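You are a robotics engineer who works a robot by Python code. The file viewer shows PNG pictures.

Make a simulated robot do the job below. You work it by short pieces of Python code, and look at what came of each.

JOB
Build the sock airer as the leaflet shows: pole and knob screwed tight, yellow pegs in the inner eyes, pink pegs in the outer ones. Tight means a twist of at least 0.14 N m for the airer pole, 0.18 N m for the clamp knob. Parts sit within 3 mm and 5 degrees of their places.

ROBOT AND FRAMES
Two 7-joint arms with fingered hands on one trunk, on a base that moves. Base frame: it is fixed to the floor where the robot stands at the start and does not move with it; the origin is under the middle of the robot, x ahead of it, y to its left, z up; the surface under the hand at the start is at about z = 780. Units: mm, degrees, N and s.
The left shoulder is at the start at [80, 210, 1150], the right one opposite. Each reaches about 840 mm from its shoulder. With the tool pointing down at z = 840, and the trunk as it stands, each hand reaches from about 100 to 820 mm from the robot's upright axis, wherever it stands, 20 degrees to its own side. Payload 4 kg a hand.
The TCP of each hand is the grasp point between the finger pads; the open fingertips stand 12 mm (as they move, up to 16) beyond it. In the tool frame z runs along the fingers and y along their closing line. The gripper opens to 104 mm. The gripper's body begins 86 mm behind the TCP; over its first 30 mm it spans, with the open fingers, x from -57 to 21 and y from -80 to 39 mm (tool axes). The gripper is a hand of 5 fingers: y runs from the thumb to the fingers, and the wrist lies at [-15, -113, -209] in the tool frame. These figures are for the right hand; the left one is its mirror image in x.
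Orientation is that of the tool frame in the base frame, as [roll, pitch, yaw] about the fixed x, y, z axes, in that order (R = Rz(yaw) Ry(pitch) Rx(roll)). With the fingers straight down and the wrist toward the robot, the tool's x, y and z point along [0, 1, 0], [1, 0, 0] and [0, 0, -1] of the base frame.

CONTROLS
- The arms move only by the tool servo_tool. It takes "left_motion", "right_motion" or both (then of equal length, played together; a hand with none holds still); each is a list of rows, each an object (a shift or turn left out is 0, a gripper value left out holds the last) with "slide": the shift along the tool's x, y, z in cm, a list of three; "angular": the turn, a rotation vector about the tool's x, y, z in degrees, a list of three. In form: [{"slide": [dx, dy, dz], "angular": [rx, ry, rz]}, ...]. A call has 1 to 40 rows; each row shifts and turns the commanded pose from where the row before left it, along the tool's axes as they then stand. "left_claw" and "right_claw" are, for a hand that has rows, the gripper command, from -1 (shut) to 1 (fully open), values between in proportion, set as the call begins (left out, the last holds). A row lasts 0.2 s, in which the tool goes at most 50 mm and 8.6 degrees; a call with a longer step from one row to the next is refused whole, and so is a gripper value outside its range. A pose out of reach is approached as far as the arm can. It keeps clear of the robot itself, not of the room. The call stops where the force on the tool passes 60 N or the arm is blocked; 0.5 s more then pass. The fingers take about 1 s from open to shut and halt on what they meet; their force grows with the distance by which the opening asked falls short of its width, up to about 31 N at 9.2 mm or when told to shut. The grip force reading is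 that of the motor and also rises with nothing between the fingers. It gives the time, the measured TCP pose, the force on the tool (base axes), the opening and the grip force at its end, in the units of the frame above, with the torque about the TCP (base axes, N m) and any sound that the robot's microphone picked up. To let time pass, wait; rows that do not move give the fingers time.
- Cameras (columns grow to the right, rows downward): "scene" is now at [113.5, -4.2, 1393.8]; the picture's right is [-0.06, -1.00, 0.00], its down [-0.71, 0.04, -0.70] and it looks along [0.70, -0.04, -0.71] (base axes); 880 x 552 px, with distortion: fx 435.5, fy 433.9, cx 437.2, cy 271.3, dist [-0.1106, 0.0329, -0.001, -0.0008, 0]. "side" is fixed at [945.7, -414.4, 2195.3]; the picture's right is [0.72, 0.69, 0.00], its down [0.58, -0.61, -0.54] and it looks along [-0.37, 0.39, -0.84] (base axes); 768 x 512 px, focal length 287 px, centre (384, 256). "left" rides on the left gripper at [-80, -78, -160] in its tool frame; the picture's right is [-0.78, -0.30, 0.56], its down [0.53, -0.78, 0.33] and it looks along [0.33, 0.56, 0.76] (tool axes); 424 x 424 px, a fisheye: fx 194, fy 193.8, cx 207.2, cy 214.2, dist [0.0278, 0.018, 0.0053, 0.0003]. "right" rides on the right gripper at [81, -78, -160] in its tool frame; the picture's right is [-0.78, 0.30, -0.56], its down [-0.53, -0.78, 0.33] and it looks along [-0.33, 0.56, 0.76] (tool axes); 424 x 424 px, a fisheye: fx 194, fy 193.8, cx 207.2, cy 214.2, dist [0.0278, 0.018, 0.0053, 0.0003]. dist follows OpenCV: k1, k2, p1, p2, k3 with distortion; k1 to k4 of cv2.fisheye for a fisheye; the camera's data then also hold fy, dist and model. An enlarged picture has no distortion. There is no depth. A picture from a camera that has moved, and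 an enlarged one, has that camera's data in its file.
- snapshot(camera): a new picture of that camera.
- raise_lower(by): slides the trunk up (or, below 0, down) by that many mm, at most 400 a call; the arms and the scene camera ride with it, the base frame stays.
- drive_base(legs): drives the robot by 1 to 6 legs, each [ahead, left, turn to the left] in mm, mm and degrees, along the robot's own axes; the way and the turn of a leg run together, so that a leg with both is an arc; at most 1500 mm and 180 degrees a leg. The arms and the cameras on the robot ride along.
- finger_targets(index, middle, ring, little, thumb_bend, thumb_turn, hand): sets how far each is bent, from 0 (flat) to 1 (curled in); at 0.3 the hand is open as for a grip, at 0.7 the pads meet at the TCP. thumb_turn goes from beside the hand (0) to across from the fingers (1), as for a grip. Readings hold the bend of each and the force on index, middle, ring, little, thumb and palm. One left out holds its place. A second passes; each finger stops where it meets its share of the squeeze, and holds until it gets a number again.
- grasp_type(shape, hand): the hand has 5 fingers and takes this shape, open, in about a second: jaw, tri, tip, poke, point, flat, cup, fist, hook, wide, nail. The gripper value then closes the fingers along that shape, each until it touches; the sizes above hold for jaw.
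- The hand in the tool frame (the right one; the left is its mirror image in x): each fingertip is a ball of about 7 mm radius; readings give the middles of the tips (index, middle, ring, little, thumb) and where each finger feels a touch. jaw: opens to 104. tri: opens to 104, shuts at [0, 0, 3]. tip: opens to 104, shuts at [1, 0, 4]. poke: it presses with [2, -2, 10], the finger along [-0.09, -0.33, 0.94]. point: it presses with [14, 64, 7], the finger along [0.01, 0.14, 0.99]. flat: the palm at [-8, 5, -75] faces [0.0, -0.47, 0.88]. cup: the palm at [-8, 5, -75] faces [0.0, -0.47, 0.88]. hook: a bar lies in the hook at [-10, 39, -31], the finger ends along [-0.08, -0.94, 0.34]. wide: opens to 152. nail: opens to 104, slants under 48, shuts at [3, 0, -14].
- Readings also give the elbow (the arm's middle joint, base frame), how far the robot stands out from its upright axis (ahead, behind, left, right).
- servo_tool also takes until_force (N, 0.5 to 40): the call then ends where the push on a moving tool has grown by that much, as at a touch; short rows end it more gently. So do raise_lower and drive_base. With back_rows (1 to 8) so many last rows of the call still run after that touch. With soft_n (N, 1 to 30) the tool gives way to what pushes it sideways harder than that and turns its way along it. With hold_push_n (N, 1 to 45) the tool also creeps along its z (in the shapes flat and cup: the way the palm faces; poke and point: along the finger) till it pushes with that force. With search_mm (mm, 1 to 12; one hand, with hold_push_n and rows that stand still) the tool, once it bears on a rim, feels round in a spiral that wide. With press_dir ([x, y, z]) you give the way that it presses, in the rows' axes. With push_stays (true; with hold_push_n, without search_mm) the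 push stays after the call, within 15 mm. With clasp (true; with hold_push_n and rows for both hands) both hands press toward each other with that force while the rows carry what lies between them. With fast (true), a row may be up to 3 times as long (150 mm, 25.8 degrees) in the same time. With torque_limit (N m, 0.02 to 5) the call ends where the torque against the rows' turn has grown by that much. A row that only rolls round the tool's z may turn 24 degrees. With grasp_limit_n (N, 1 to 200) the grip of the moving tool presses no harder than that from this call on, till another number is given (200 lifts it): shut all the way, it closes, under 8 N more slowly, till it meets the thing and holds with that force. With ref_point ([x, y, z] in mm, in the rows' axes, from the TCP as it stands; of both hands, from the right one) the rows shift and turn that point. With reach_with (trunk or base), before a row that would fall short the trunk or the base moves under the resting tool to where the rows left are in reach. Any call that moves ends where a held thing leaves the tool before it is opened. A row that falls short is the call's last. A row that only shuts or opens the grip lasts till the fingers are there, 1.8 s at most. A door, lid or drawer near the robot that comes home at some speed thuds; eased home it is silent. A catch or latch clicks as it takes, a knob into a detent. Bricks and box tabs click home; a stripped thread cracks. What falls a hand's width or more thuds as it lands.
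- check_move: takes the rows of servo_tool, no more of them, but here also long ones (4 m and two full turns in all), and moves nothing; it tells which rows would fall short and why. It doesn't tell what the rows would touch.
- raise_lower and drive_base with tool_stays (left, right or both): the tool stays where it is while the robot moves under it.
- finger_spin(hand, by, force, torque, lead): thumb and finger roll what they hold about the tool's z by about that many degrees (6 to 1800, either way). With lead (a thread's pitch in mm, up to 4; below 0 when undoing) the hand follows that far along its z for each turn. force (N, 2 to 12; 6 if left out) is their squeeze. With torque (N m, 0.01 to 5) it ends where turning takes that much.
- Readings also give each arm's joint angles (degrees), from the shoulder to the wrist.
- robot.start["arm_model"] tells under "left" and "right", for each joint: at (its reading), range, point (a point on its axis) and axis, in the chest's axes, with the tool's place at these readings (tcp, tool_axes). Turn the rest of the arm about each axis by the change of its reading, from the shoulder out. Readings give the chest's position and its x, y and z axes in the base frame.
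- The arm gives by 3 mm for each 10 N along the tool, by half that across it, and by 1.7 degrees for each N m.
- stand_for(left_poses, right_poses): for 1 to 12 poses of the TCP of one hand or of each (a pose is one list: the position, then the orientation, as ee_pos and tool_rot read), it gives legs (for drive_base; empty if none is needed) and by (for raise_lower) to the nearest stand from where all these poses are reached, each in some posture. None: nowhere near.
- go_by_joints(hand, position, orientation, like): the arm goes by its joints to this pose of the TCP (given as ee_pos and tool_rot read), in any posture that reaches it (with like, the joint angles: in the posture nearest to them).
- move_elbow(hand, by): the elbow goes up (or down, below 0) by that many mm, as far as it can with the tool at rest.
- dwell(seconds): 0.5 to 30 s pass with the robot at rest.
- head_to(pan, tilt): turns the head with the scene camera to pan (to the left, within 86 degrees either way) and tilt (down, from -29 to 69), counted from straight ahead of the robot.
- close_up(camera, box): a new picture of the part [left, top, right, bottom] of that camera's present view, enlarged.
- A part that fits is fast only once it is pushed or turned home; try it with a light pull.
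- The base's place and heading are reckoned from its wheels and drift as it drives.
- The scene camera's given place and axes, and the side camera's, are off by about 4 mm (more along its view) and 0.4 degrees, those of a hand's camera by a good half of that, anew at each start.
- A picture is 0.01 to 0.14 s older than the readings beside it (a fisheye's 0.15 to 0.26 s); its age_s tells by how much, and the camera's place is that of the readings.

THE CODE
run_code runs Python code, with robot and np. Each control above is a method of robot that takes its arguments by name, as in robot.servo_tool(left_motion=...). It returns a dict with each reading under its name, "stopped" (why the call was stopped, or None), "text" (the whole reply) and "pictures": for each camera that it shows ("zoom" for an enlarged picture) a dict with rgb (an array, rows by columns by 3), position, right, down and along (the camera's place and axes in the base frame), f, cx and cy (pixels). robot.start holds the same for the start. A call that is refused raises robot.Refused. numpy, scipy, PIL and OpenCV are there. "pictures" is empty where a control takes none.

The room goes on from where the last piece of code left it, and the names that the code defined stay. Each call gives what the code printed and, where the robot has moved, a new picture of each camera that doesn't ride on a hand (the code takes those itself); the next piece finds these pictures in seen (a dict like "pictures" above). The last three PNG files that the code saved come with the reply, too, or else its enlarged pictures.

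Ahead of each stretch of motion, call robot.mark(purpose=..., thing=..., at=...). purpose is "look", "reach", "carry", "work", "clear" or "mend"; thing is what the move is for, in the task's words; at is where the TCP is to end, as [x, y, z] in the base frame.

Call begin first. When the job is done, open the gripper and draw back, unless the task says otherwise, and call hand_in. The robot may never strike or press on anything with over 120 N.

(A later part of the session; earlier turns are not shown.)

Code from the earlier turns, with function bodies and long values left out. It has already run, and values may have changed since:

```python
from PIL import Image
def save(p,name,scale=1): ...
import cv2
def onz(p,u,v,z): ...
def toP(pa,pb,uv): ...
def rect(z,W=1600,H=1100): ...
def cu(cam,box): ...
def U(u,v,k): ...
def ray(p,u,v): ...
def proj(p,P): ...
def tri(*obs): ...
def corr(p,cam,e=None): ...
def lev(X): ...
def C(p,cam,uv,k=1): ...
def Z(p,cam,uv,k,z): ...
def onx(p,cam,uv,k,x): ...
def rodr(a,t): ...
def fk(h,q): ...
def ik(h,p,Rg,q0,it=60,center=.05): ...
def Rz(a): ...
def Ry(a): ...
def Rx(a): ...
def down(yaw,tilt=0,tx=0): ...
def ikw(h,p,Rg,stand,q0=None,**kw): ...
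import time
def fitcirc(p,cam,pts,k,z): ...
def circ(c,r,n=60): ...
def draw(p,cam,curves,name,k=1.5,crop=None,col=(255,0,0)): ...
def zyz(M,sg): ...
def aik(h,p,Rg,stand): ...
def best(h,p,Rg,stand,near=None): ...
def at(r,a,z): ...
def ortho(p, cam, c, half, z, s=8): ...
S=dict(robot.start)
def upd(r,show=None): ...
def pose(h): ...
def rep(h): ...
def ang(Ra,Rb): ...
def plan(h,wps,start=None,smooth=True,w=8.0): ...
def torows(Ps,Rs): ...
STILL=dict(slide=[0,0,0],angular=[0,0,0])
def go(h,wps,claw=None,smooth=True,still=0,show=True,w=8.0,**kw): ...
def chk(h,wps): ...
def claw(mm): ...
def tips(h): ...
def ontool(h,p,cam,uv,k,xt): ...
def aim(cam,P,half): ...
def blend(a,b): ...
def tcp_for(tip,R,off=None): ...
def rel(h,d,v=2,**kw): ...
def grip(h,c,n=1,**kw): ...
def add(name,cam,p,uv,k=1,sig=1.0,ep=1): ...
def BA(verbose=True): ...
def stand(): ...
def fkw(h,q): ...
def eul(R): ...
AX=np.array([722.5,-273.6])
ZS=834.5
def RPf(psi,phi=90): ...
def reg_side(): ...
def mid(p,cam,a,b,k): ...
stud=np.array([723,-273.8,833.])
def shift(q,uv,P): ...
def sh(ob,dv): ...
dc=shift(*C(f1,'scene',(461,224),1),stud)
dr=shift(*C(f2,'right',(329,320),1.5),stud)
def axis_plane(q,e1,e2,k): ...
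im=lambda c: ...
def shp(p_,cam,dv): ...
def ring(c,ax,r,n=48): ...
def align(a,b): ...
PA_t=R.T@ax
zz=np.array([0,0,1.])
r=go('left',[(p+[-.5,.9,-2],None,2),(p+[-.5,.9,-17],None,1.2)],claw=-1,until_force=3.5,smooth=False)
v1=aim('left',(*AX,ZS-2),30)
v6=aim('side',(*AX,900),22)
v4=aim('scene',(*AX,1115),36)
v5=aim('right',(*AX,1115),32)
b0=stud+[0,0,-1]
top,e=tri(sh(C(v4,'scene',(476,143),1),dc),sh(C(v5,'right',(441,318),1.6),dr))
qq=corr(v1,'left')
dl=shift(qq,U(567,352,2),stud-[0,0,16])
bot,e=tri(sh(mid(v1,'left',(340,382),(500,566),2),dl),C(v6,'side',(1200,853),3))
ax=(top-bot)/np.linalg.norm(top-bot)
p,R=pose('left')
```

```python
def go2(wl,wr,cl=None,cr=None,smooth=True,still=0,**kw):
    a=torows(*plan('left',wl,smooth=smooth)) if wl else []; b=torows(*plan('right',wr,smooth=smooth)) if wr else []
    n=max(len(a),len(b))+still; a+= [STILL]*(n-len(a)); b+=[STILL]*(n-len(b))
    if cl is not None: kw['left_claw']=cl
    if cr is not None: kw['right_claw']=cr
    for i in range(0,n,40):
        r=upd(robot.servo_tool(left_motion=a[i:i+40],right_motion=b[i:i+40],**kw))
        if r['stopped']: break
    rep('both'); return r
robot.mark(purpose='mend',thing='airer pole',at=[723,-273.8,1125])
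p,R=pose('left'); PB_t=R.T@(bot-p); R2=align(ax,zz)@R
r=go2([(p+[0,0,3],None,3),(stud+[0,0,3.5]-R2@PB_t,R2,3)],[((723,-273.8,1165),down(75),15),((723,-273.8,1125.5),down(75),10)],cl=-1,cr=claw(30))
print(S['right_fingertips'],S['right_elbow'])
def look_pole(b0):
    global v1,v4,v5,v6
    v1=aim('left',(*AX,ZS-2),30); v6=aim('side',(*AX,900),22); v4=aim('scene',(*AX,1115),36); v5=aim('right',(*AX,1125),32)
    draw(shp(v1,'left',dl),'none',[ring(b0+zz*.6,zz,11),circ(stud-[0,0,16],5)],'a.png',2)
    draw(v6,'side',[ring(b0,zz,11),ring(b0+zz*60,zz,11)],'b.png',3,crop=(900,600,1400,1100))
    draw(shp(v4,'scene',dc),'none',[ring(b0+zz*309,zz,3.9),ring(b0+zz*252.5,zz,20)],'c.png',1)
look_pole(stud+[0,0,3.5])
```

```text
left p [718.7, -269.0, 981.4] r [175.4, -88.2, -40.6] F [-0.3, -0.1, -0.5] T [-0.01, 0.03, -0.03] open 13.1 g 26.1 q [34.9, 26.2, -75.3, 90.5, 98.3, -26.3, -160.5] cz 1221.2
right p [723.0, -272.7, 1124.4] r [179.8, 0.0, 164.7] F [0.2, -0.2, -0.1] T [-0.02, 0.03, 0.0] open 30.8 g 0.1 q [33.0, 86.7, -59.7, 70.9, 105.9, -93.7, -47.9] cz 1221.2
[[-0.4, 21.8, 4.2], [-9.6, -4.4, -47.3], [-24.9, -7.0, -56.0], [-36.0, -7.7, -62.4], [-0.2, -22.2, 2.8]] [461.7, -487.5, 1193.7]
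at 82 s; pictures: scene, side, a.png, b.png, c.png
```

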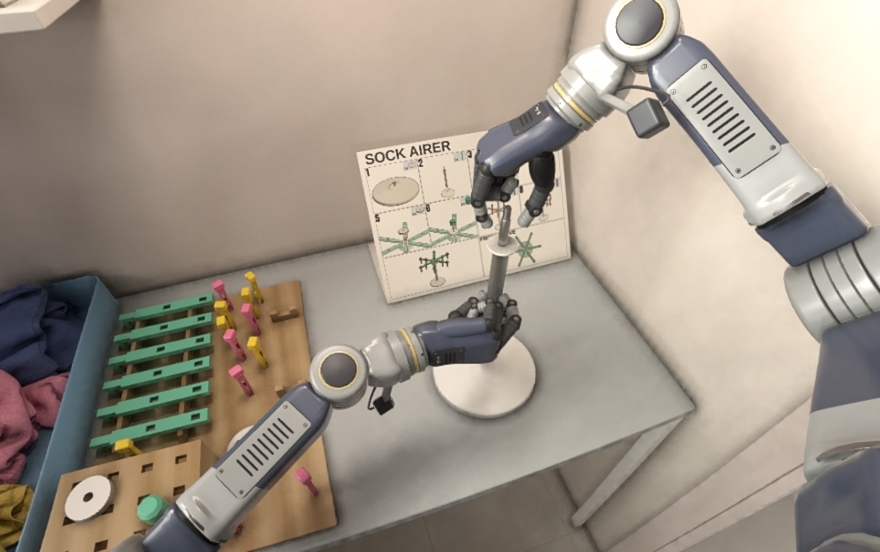

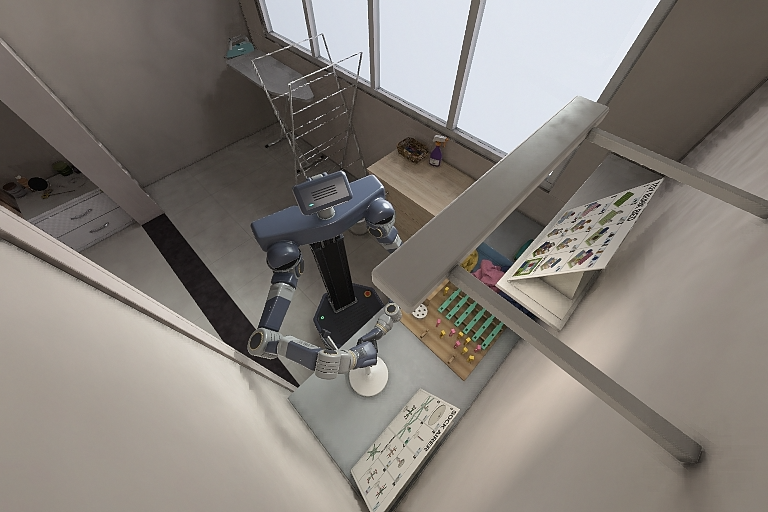

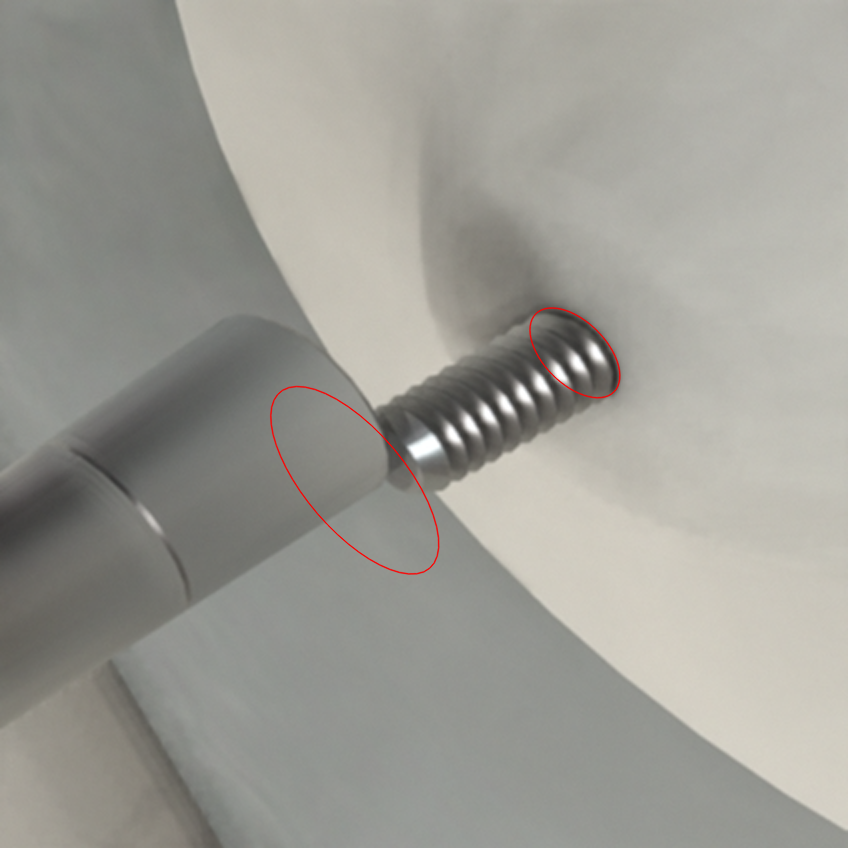

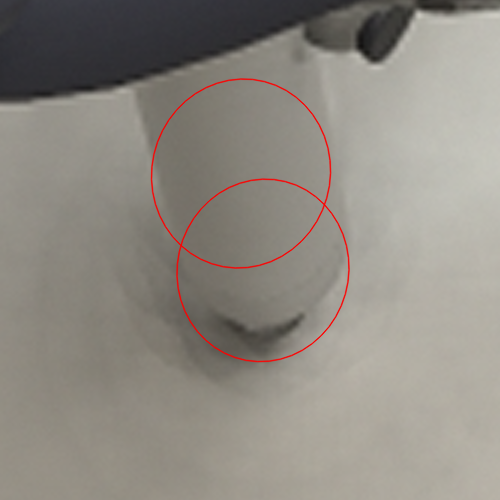

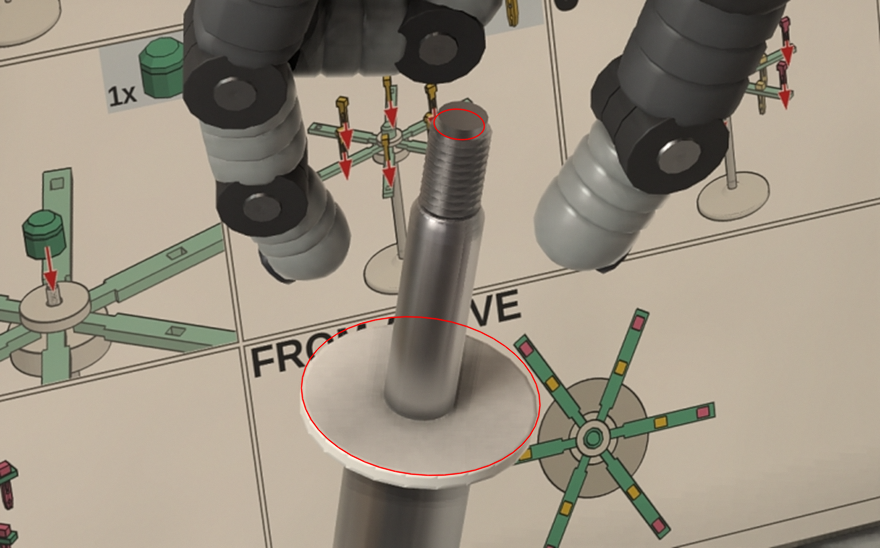

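```python
ims=[]
box=None
for i in range(3):
    a=aim('left',(*AX,ZS-2),30); b=aim('side',(*AX,835),8)
    ims.append(np.concatenate([a['rgb'],cv2.resize(b['rgb'],(424,283))],0)); time.sleep(.3)
Image.fromarray(np.concatenate(ims,1)).save('a.png')
```

```text
at 82 s; pictures: a.png
```

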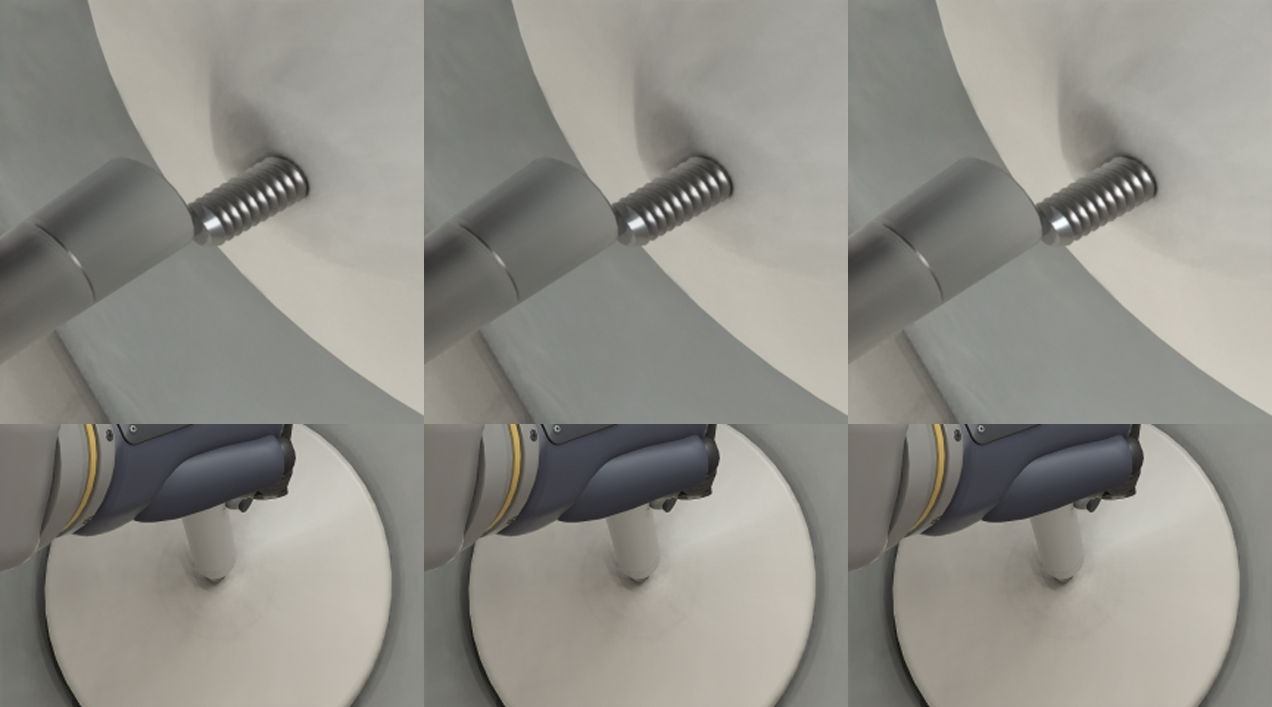

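```python
ims=[]
for i in range(3):
    r=upd(robot.dwell(seconds=.5)); print(S['t'],S['left_finger forces'],S['left_fingertips'][:2],S['left_ee_pos'],S['left_tool_rot'],S['left_wrist_torque'])
    a=aim('left',(*AX,ZS-2),30); b=aim('side',(*AX,835),8)
    ims.append(np.concatenate([a['rgb'],cv2.resize(b['rgb'],(424,283))],0))
Image.fromarray(np.concatenate(ims,1)).save('a.png')
```

```text
82.1 [14.4, 9.2, 0.0, 0.1, 24.1, 0.0] [[-10.9, 12.1, 2.9], [10.0, 14.5, 2.3]] [718.8, -269.0, 981.4] [175.4, -88.2, -40.6] [0.03, 0.04, -0.04]
82.6 [13.7, 10.1, 0.0, 0.1, 24.0, 0.0] [[-10.9, 12.1, 2.9], [10.0, 14.5, 2.3]] [718.8, -269.0, 981.4] [175.4, -88.2, -40.6] [0.0, 0.02, 0.0]
83.1 [13.8, 10.1, 0.0, 0.0, 24.1, 0.0] [[-10.9, 12.1, 2.9], [10.0, 14.5, 2.3]] [718.7, -269.0, 981.4] [175.4, -88.2, -40.6] [0.01, 0.02, 0.02]
at 83 s; pictures: scene, side, a.png
```

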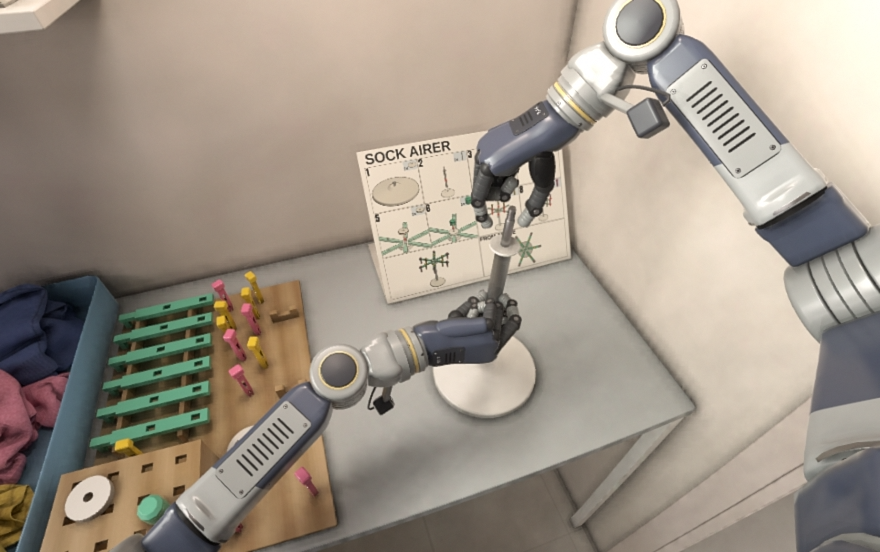

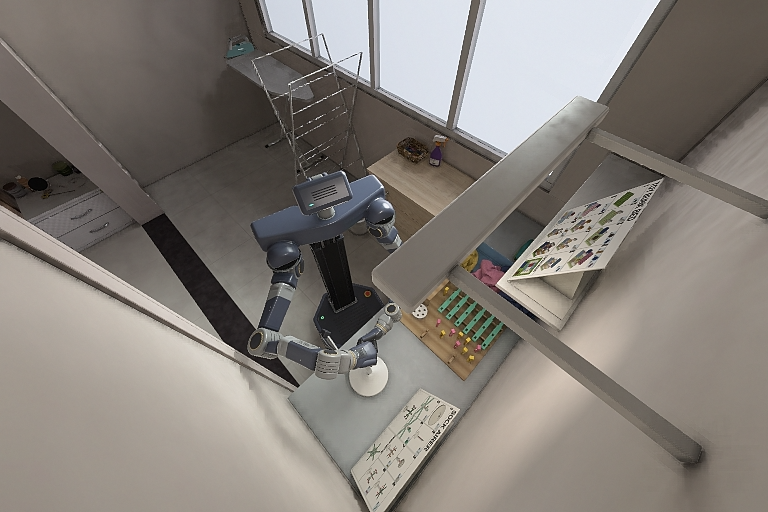

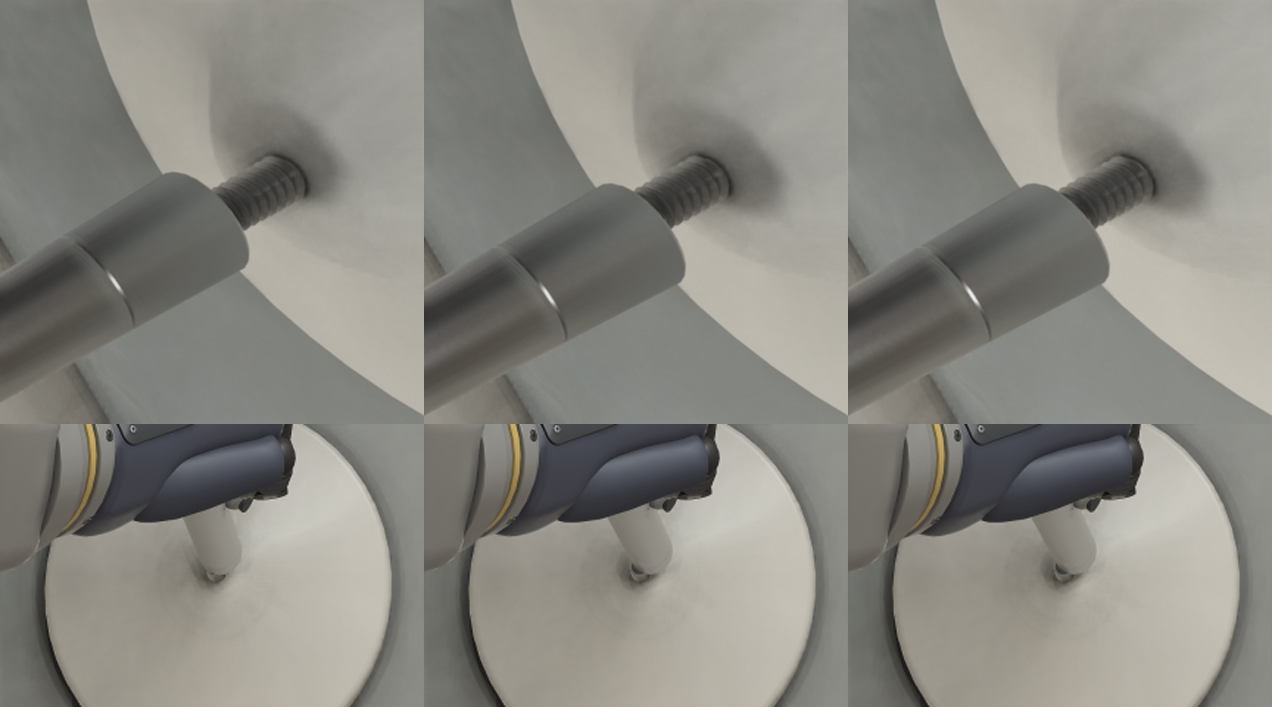

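```python
robot.mark(purpose='carry',thing='airer pole',at=[723,-273.8,1118])
r=grip('right',-1,n=2,grasp_limit_n=12); print(S['right_finger forces'],r.get('right_touch'),S['right_fingertips'],S['left_finger forces'],S['left_contact_force'])
r=upd(robot.dwell(seconds=.5))
look_pole(stud+[0,0,3.5]); save(v5,'d.png')
```

```text
right p [723.0, -272.7, 1124.5] r [179.8, 0.0, 164.7] F [0.2, -0.4, 0.5] T [0.03, 0.0, 0.0] open 0.0 g 11.6 q [33.0, 86.7, -59.7, 70.9, 105.9, -93.7, -47.9] cz 1221.2
[0.1, 0.0, 0.0, 0.1, 0.1, 0.0] None [[2.2, 2.2, 3.5], [-9.2, -4.4, -49.2], [-25.1, -7.4, -57.9], [-36.2, -7.7, -64.1], [-1.4, -7.9, 3.0]] [13.0, 11.5, 0.1, 0.0, 23.6, 0.1] [1.0, 1.0, -1.5]
at 86 s; pictures: scene, side, b.png, c.png, d.png
```

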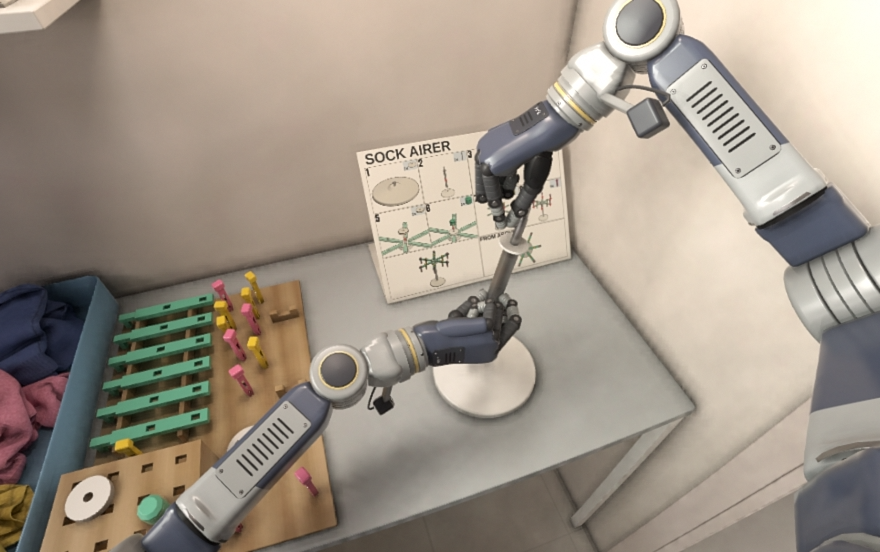

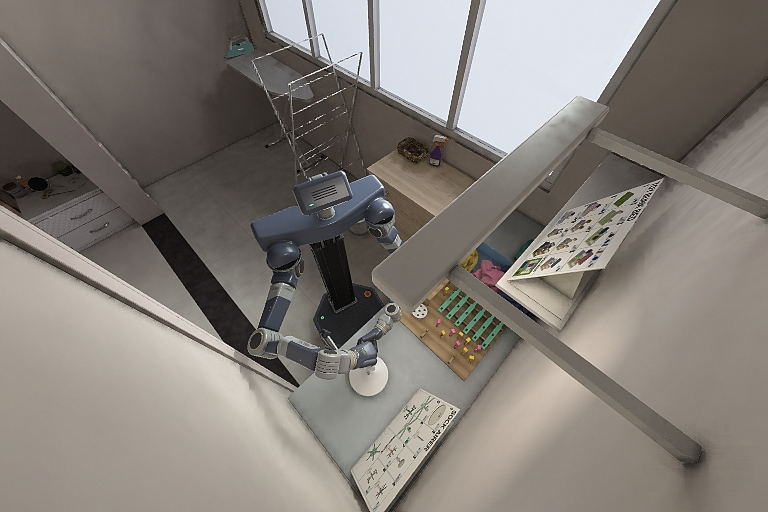

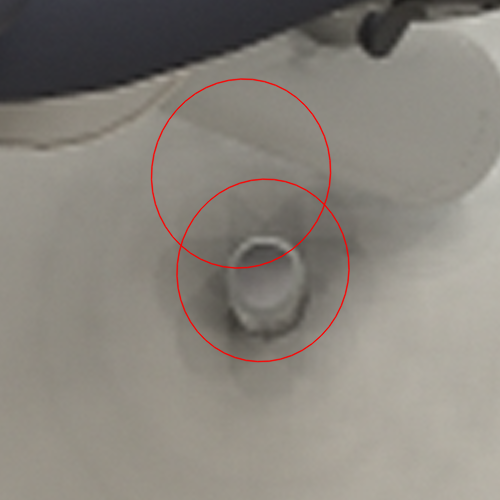

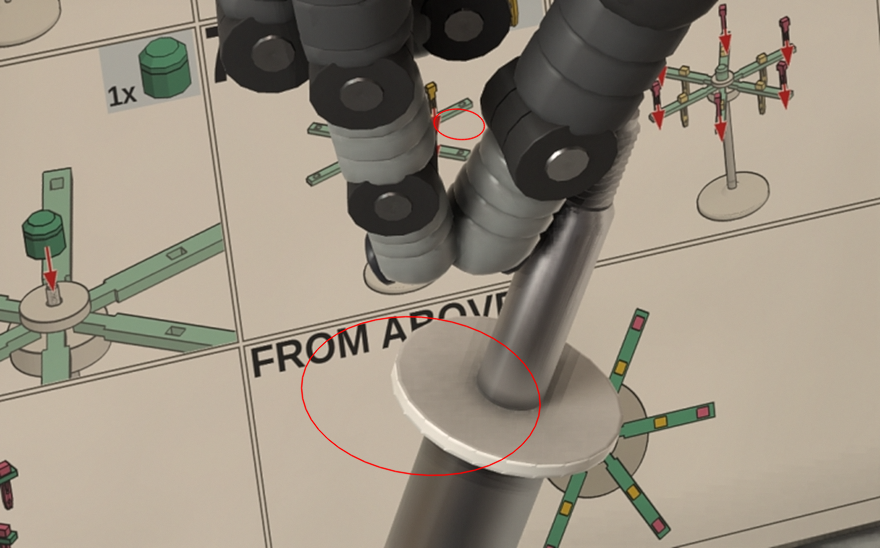

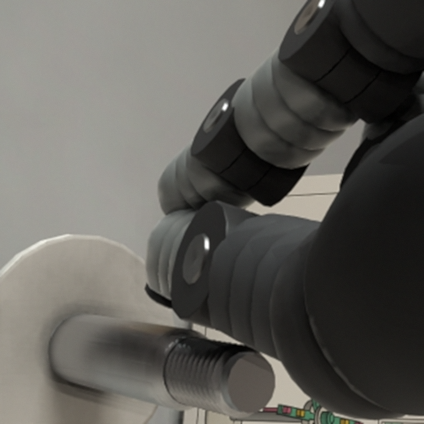

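```python
top,e=tri(sh(C(v4,'scene',(614,108),1),dc),sh(C(v5,'right',(251,381),1),dr)); print('top',top,e)
col,e=tri(sh(C(v4,'scene',(517,382),1),dc),sh(C(v5,'right',(82,352),1),dr)); print('collar',col,e)
bs=Z(v6,'side',(1318,712),3,838); print('bottom',bs)
ax=(col-bs)/np.linalg.norm(col-bs); p,R=pose('left'); print(ax*100,np.linalg.norm(col-bs),'at grip',R.T@(bs+ax*146.5-p),'axis in tool',R.T@ax*100)
pr,Rr=pose('right'); print('top in right tool',Rr.T@(top-pr),Rr.T@(col+ax*33-pr))
print(S.get('left_touch'),S['left_fingertips'],S['left_finger forces'])
st=stand()
for y in (105,120,135): print(y,best('right',(735,-290,1124),down(y),st,near=np.array(S['right_joint angles'])))
w1=aim('left',p,45); save(w1,'a.png',2)
```

```text
top [ 722.3 -301.6 1141.5] [0.9, 0.9]
collar [ 723.1 -292.5 1085.9] [0.3, 0.3]
bottom [ 724.  -246.7  838. ]
[ -0.3 -18.2  98.3] 252.09682004151938 at grip [ 0.9 -0.3  6.3] axis in tool [98.6 13.3  9.6]
top in right tool [ -6.9 -28.  -17.1] [ -6.8 -24.9   6.1]
[[-8.9, 7.2, 3.6], [9.6, 9.2, 5.0], None, None, [1.2, -12.9, 4.0]] [[-9.0, 10.9, 2.8], [9.8, 12.8, 3.5], [25.2, -4.7, -65.0], [36.6, -5.6, -70.7], [1.4, -17.6, 3.2]] [13.6, 10.1, 0.0, 0.0, 23.5, 0.0]
105 (np.float64(3.400768853130444), array([  21.6,   91.6,  -61.9,   46.5,  110.7, -111.6,  -83.2]), array([ 505.6, -447.5, 1219. ]))
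120 (np.float64(3.533740817839856), array([  17.4,  104. ,  -94.8,   36.9,  138.1, -111.5, -105.4]), array([ 510.1, -426.5, 1294.1]))
135 (np.float64(-4.0066683483877625), array([   9.4,  106.6, -109.7,   28.1,  145.2, -119. , -123.4]), array([ 527.4, -389.3, 1311.9]))
at 86 s; pictures: a.png
```

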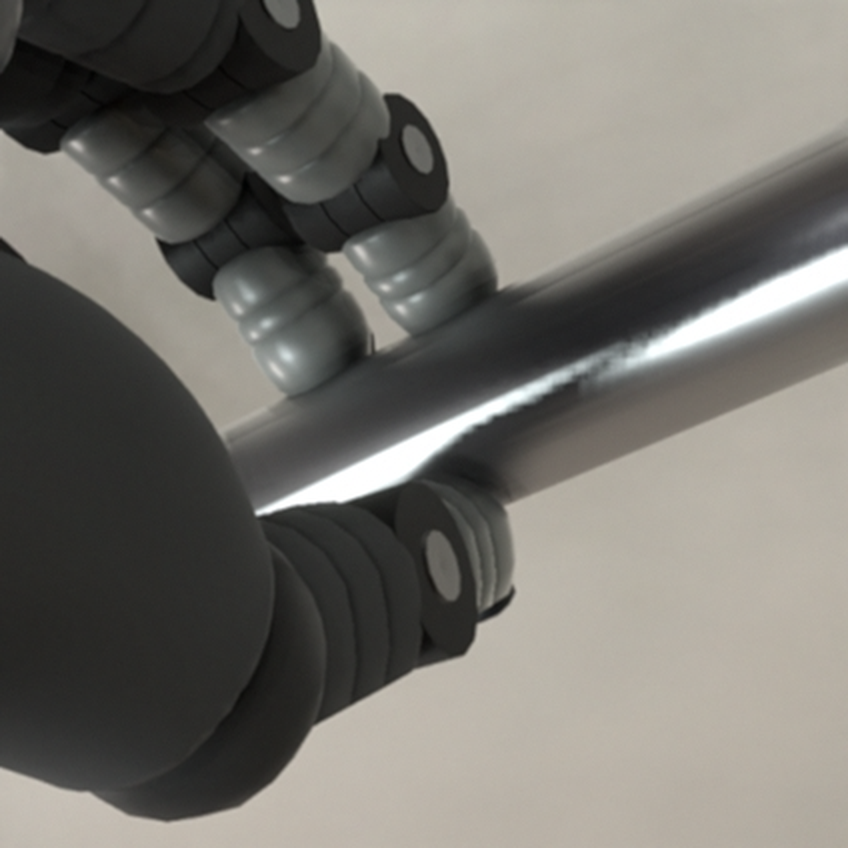

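```python
robot.mark(purpose='mend',thing='airer pole',at=[727,-278,1160])
r=rel('right',(0,0,34),12,smooth=True)
r=upd(robot.servo_tool(left_motion=[STILL]*4,right_motion=[STILL]*4,left_claw=claw(15),right_claw=claw(34),grasp_limit_n=200)); rep('both')
print(r.get('left_touch'),S['left_fingertips'],S['left_finger forces'])
look_pole(stud+[0,0,3.5])
```

```text
right p [724.0, -272.7, 1159.7] r [179.8, 0.0, 164.7] F [0.7, 0.2, -1.2] T [0.03, -0.01, 0.01] open 0.0 g 12.9 q [32.0, 91.4, -58.3, 67.8, 108.8, -96.1, -46.8] cz 1220.0
left p [718.7, -269.2, 980.9] r [175.2, -88.3, -40.3] F [-0.7, 0.4, 0.0] T [-0.03, 0.0, 0.03] open 16.0 g 0.1 q [34.8, 26.3, -75.3, 90.5, 98.2, -26.3, -160.4] cz 1220.0
right p [724.0, -272.8, 1159.6] r [179.8, 0.0, 164.7] F [-1.1, 0.3, 0.5] T [-0.03, -0.01, 0.02] open 30.3 g 0.0 q [32.0, 91.4, -58.3, 67.8, 108.8, -96.1, -46.9] cz 1220.0
None [[-8.0, 13.9, 3.6], [9.9, 14.0, 2.1], [24.6, -6.9, -55.3], [36.1, -7.7, -61.8], [0.5, -15.0, 3.1]] [0.0, 0.0, 0.1, 0.0, 0.0, 0.0]
at 89 s; pictures: scene, side, a.png, b.png, c.png
```

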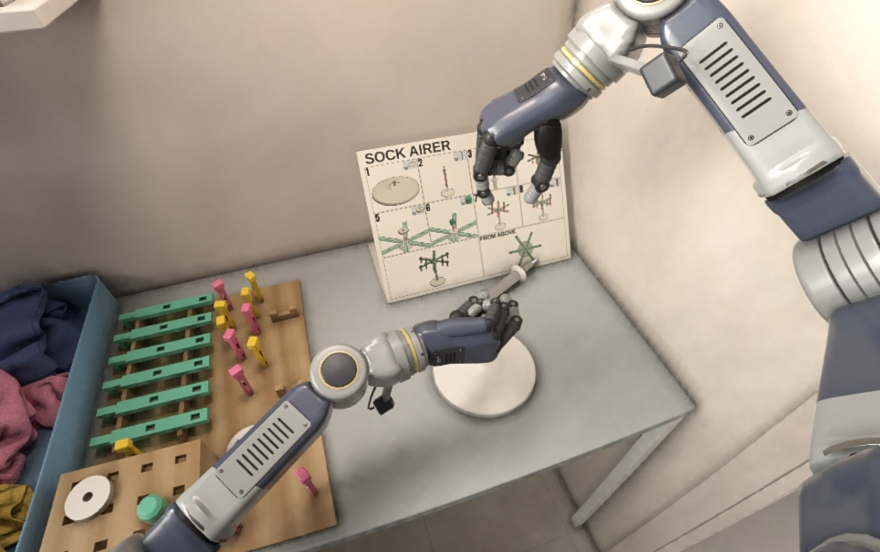

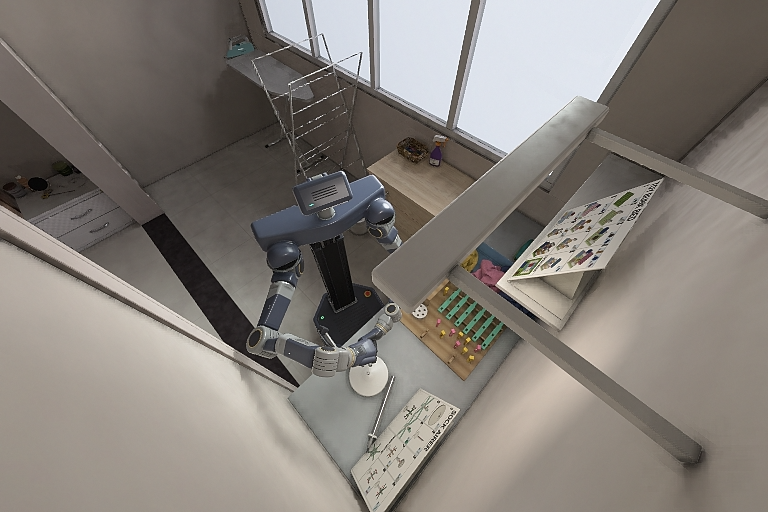

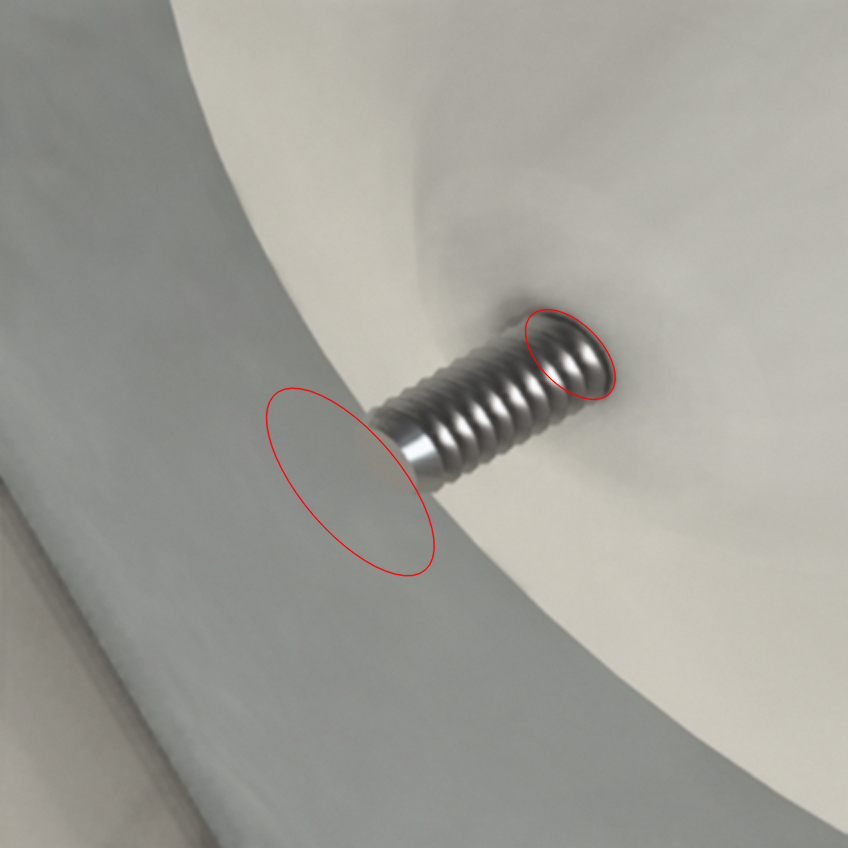

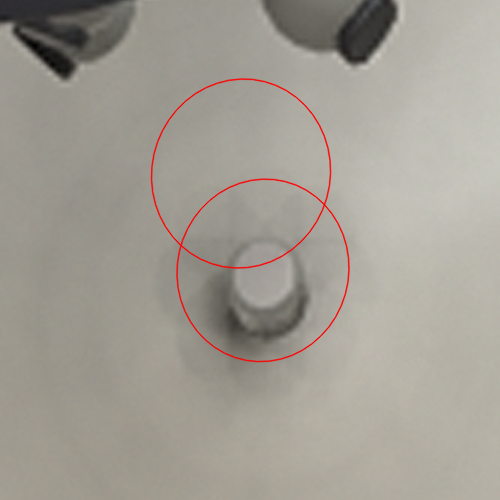

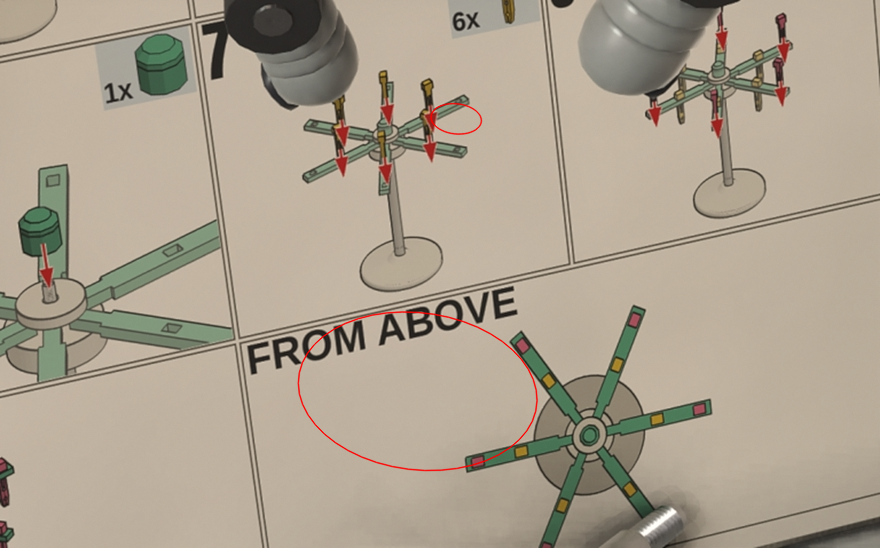

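```python
print([l for l in r['text'].split('\n') if not l.startswith(('left_','right_'))])
r=upd(robot.dwell(seconds=1.0))
x1=cu('side',[330,345,450,455]); save(x1,'a.png',1.5)
x2=cu('scene',[420,230,600,400]); save(x2,'b.png',1.2)
```

```text
['t: 89.4', "left joints allow a turn about the tool's z of: [230.0, -20.0]", "right joints allow a turn about the tool's z of: [70.0, -40.0]", 'trunk travel left (down, up): [-593.0, 247.0]', 'robot x, y, heading: [252.1, -26.7, -14.8]', 'stands out: [583.0, 270.0, 371.0, 459.0]', 'chest position: [252.2, -32.5, 1220.0]', 'chest axes: [[0.9662, -0.2577, -0.0014], [0.2577, 0.9662, 0.0002], [0.0013, -0.0006, 1.0]]', 'head pan, tilt: [-3.4, 45.5]']
at 90 s; pictures: scene, side, a.png, b.png
```

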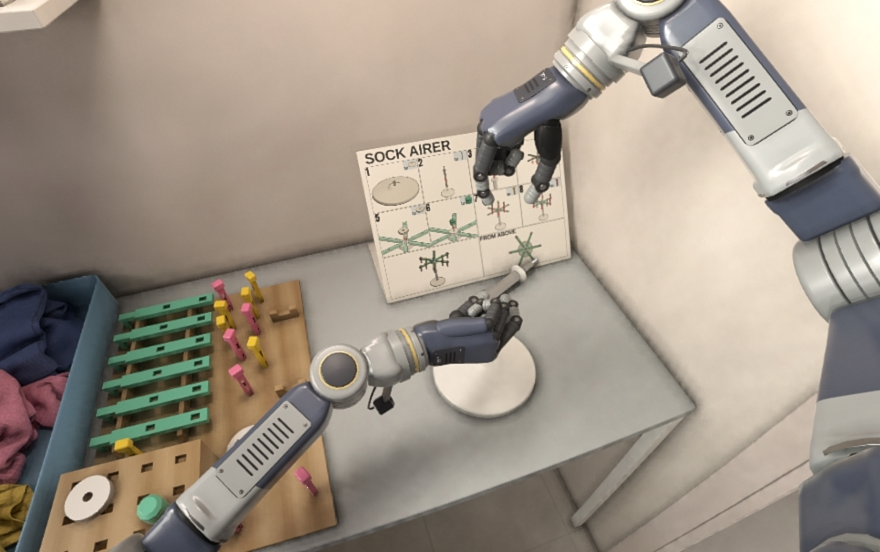

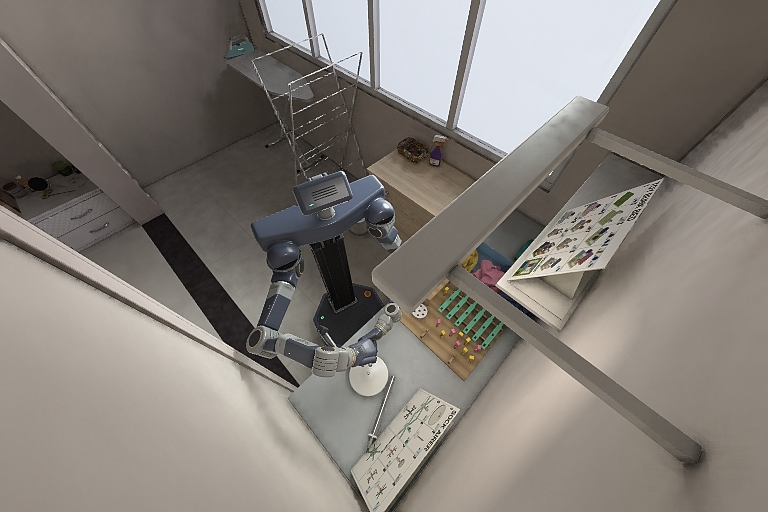

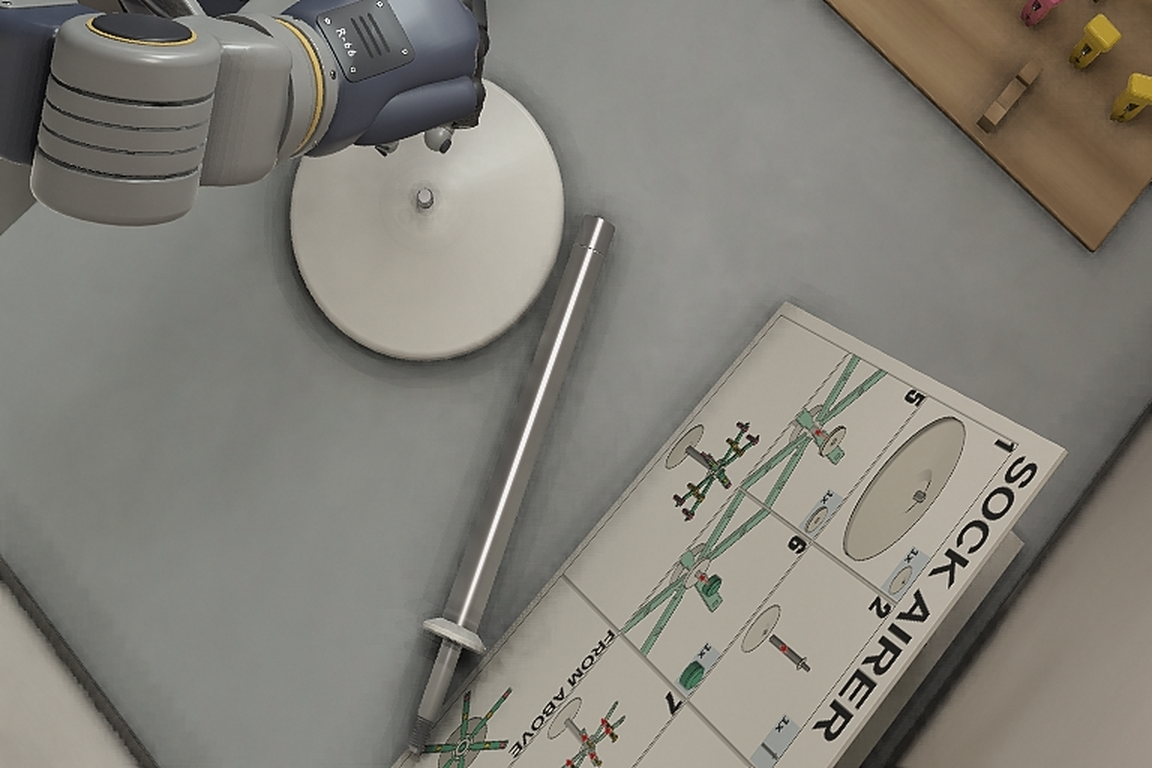

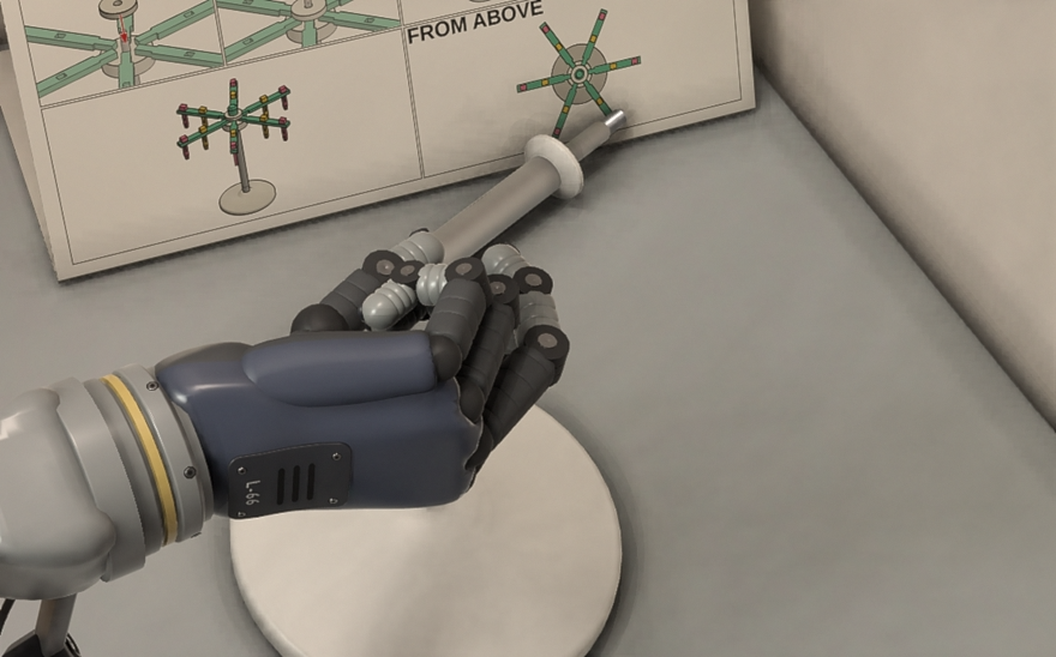

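```python
pb=Z(x1,'side',(599,221),1.5,794.4); pc=Z(x1,'side',(453,636),1.5,803.4); pt=tri(C(x1,'side',(415,750),1.5),C(x2,'scene',(620,117),1.2))
print(pb,pc,np.linalg.norm(pc-pb),pt,tri(C(x1,'side',(453,636),1.5),C(x2,'scene',(556,165),1.2)))
pa=(pc-pb)/np.linalg.norm(pc-pb); hd=np.degrees(np.arctan2(pa[1],pa[0])); print(hd,pa*100)
gp=pb+pa*172; RGr=down(hd+90)@Ry(-2.06); print(gp,-RGr[:,0]*100)
def RR(h,phi=90): # right hand, pole's top toward heading h, raised by phi
    return Rz(h)@Ry(-phi)@down(90)
st=stand()
print(best('right',gp+[0,0,3.5],RGr,st))
print(best('right',(719,-274,1025),RR(10),st,near=np.array([30,50,-50,90,50,-50,100])))
for y in (10,-30,-70,-110): print(y,best('left',(723,-274,1125),down(y),st))
wl=[((680,-190,1020),RPf(-30,60),35),((690,-130,1120),down(-80),35),((700,-130,1205),down(10),35)]
wr=[((800,-350,1080),down(45),35),(gp+[0,0,70],RGr,35)]
chk('left',wl); chk('right',wr)
```

```text
[ 809.7 -201.5  794.4] [ 904.9 -429.9  803.4] 247.64438198270648 (array([ 929.5, -482.8,  804.5]), [1.5, 1.5]) (array([ 905.4, -429.4,  806.4]), [0.6, 0.6])
-67.37446572584732 [ 38.4 -92.2   3.6]
[ 875.9 -360.1  800.7] [ 38.4 -92.2   3.6]
(np.float64(32.12472001839233), array([  1.7,  51.6,   2.4,  34.1,  23.9, -57.7, -49.6]), array([ 488.1, -318. , 1016.5]))
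(np.float64(3.2516127527069614), array([  76.5,   60. , -105.8,   99.9,  160.7,  -32.5,  164.2]), array([ 249.4, -517.5, 1073.1]))
10 (np.float64(14.254554167845043), array([ -16.5,  108.4,  -95. ,   60.1,   71.6, -100.7,   96.2]), array([ 634.8,   20. , 1314.8]))
-30 (np.float64(25.31586805877545), array([ -2.6,  95.8, -73.1,  75.6,  58.9, -89.7,  59. ]), array([ 672.7,   79.4, 1243.3]))
-70 (np.float64(25.591629060493645), array([ -3.4,  79.5, -46.7,  72.6,  57.8, -89.4,   6. ]), array([ 664. ,   73. , 1150.2]))
-110 (np.float64(25.315103338942038), array([ -3.8,  87.2, -52.4,  51.6,  88.5, -89.7, -41.2]), array([ 670.1,   70.1, 1191.8]))
27 every row is in reach
left fingertips at the last pose, as now bent (base frame): [[714.0, -133.0, 1201.0], [711.0, -117.0, 1202.0], [687.0, -104.0, 1260.0], [684.0, -94.0, 1267.0], [684.0, -131.0, 1202.0]]
13 every row is in reach
right fingertips at the last pose, as now bent (base frame): [[898.0, -351.0, 866.0], [875.0, -368.0, 917.0], [879.0, -384.0, 926.0], [882.0, -394.0, 933.0], [853.0, -370.0, 867.0]]
at 90 s; pictures: scene, side
```

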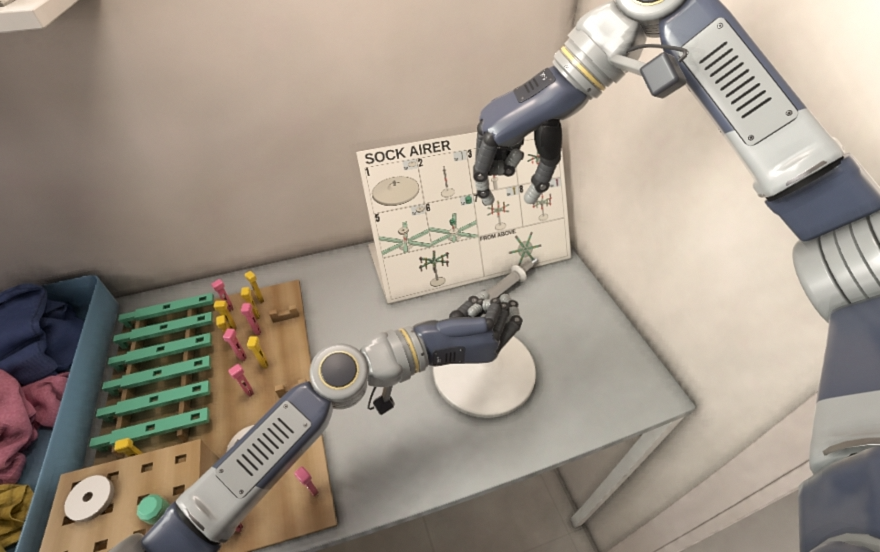

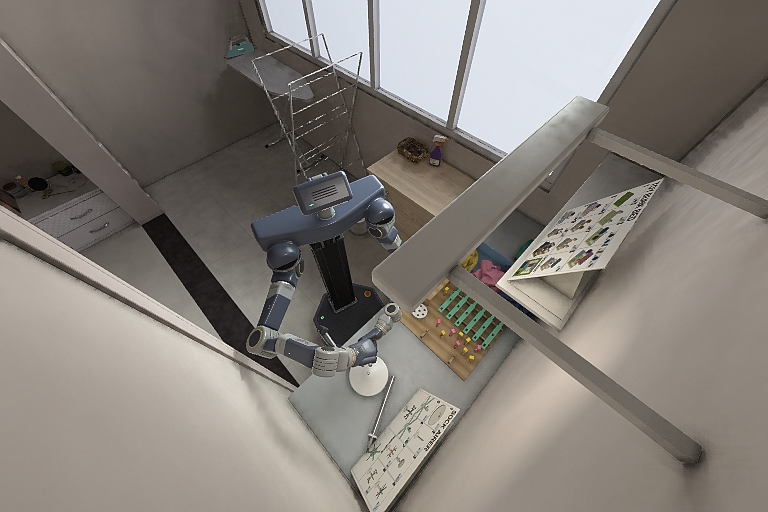

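```python
def track(h,wps,q0,start):
    Ps,Rs=plan(h,wps,start=start); q=np.array(q0,float); st=stand(); out=[]
    for p_,R_ in zip(Ps,Rs):
        Bm_=Rz(st[2]); q,e,m,P=ik(h,Bm_.T@(p_-[st[0],st[1],st[3]]),Bm_.T@R_,q,it=14,center=.02); out.append((q,e,m,(Bm_@P[3])+[st[0],st[1],st[3]]))
    return out
for h_ in (-30,-10,10,30):
    o=track('right',[(gp+[0,0,90],RGr),((800,-330,1000),RR(-40+h_/2,45)),((719,-274,1025),RR(h_))],[1.7,51.6,2.4,34.1,23.9,-57.7,-49.6],(gp,RGr))
    print(h_,o[-1][0],'err',round(max(x[1] for x in o),1),'margin',round(min(x[2] for x in o)),o[-1][3],'min|q6|',round(min(abs(x[0][5]) for x in o)))
```

```text
-30 [  -1.5  -10.1   -8.8  118.3   32.6  -21.9 -122.3] err 0.0 margin 29 [ 203.8 -242.5  926.5] min|q6| 22
-10 [  18.4   -3.5   -9.6  113.    74.   -53.5 -155.3] err 0.0 margin 17 [ 241.  -238.   920.2] min|q6| 49
10 [  26.2    9.9   -9.3   99.9   87.6  -79.  -159.8] err 0.0 margin 12 [ 296.9 -279.6  919.6] min|q6| 57
30 [  29.9   25.   -14.1   81.6   98.1  -96.9 -164. ] err 0.0 margin 8 [ 348.9 -336.4  938.5] min|q6| 57
at 90 s; pictures: none, as the robot has not moved
```

```python
robot.mark(purpose='mend',thing='airer pole',at=(gp+[0,0,3.5]).tolist())
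wl=[((680,-190,1020),RPf(-30,60),35),((690,-130,1120),down(-80),35),((700,-130,1205),down(0),35)]
wr=[((770,-330,1150),down(60),10),((810,-355,1060),down(45),25),(gp+[0,0,55],RGr,30)]
r=go2(wl,wr,cl=claw(34),cr=claw(40))
r=upd(robot.grasp_type(shape='tip',hand='left'))
print(S['right_fingertips'],S['right_elbow'],S['left_elbow'])
y1=aim('right',gp-pa*40,62); save(y1,'a.png',2.2)
y2=aim('scene',gp+[0,0,20],40); save(y2,'b.png',1.2)
```

```text
left p [696.8, -128.8, 1206.0] r [179.8, 0.3, 90.2] F [-0.7, -0.5, 0.2] T [0.01, -0.03, -0.04] open 35.2 g 0.1 q [13.5, 112.1, -68.1, 93.1, 74.9, -112.7, 88.6] cz 1219.8
right p [875.0, -358.4, 857.2] r [179.9, 2.1, 113.2] F [0.0, 0.7, 0.4] T [-0.05, -0.02, -0.01] open 35.0 g 0.0 q [24.1, 67.0, -76.0, 43.0, 78.6, -47.3, -27.5] cz 1219.8
[[-0.3, 26.8, 3.4], [-9.3, -4.4, -47.2], [-24.7, -7.2, -55.0], [-36.4, -7.4, -61.7], [0.5, -27.3, 3.0]] [474.5, -445.3, 1098.4] [664.9, 164.4, 1325.6]
at 97 s; pictures: scene, side, a.png, b.png
```

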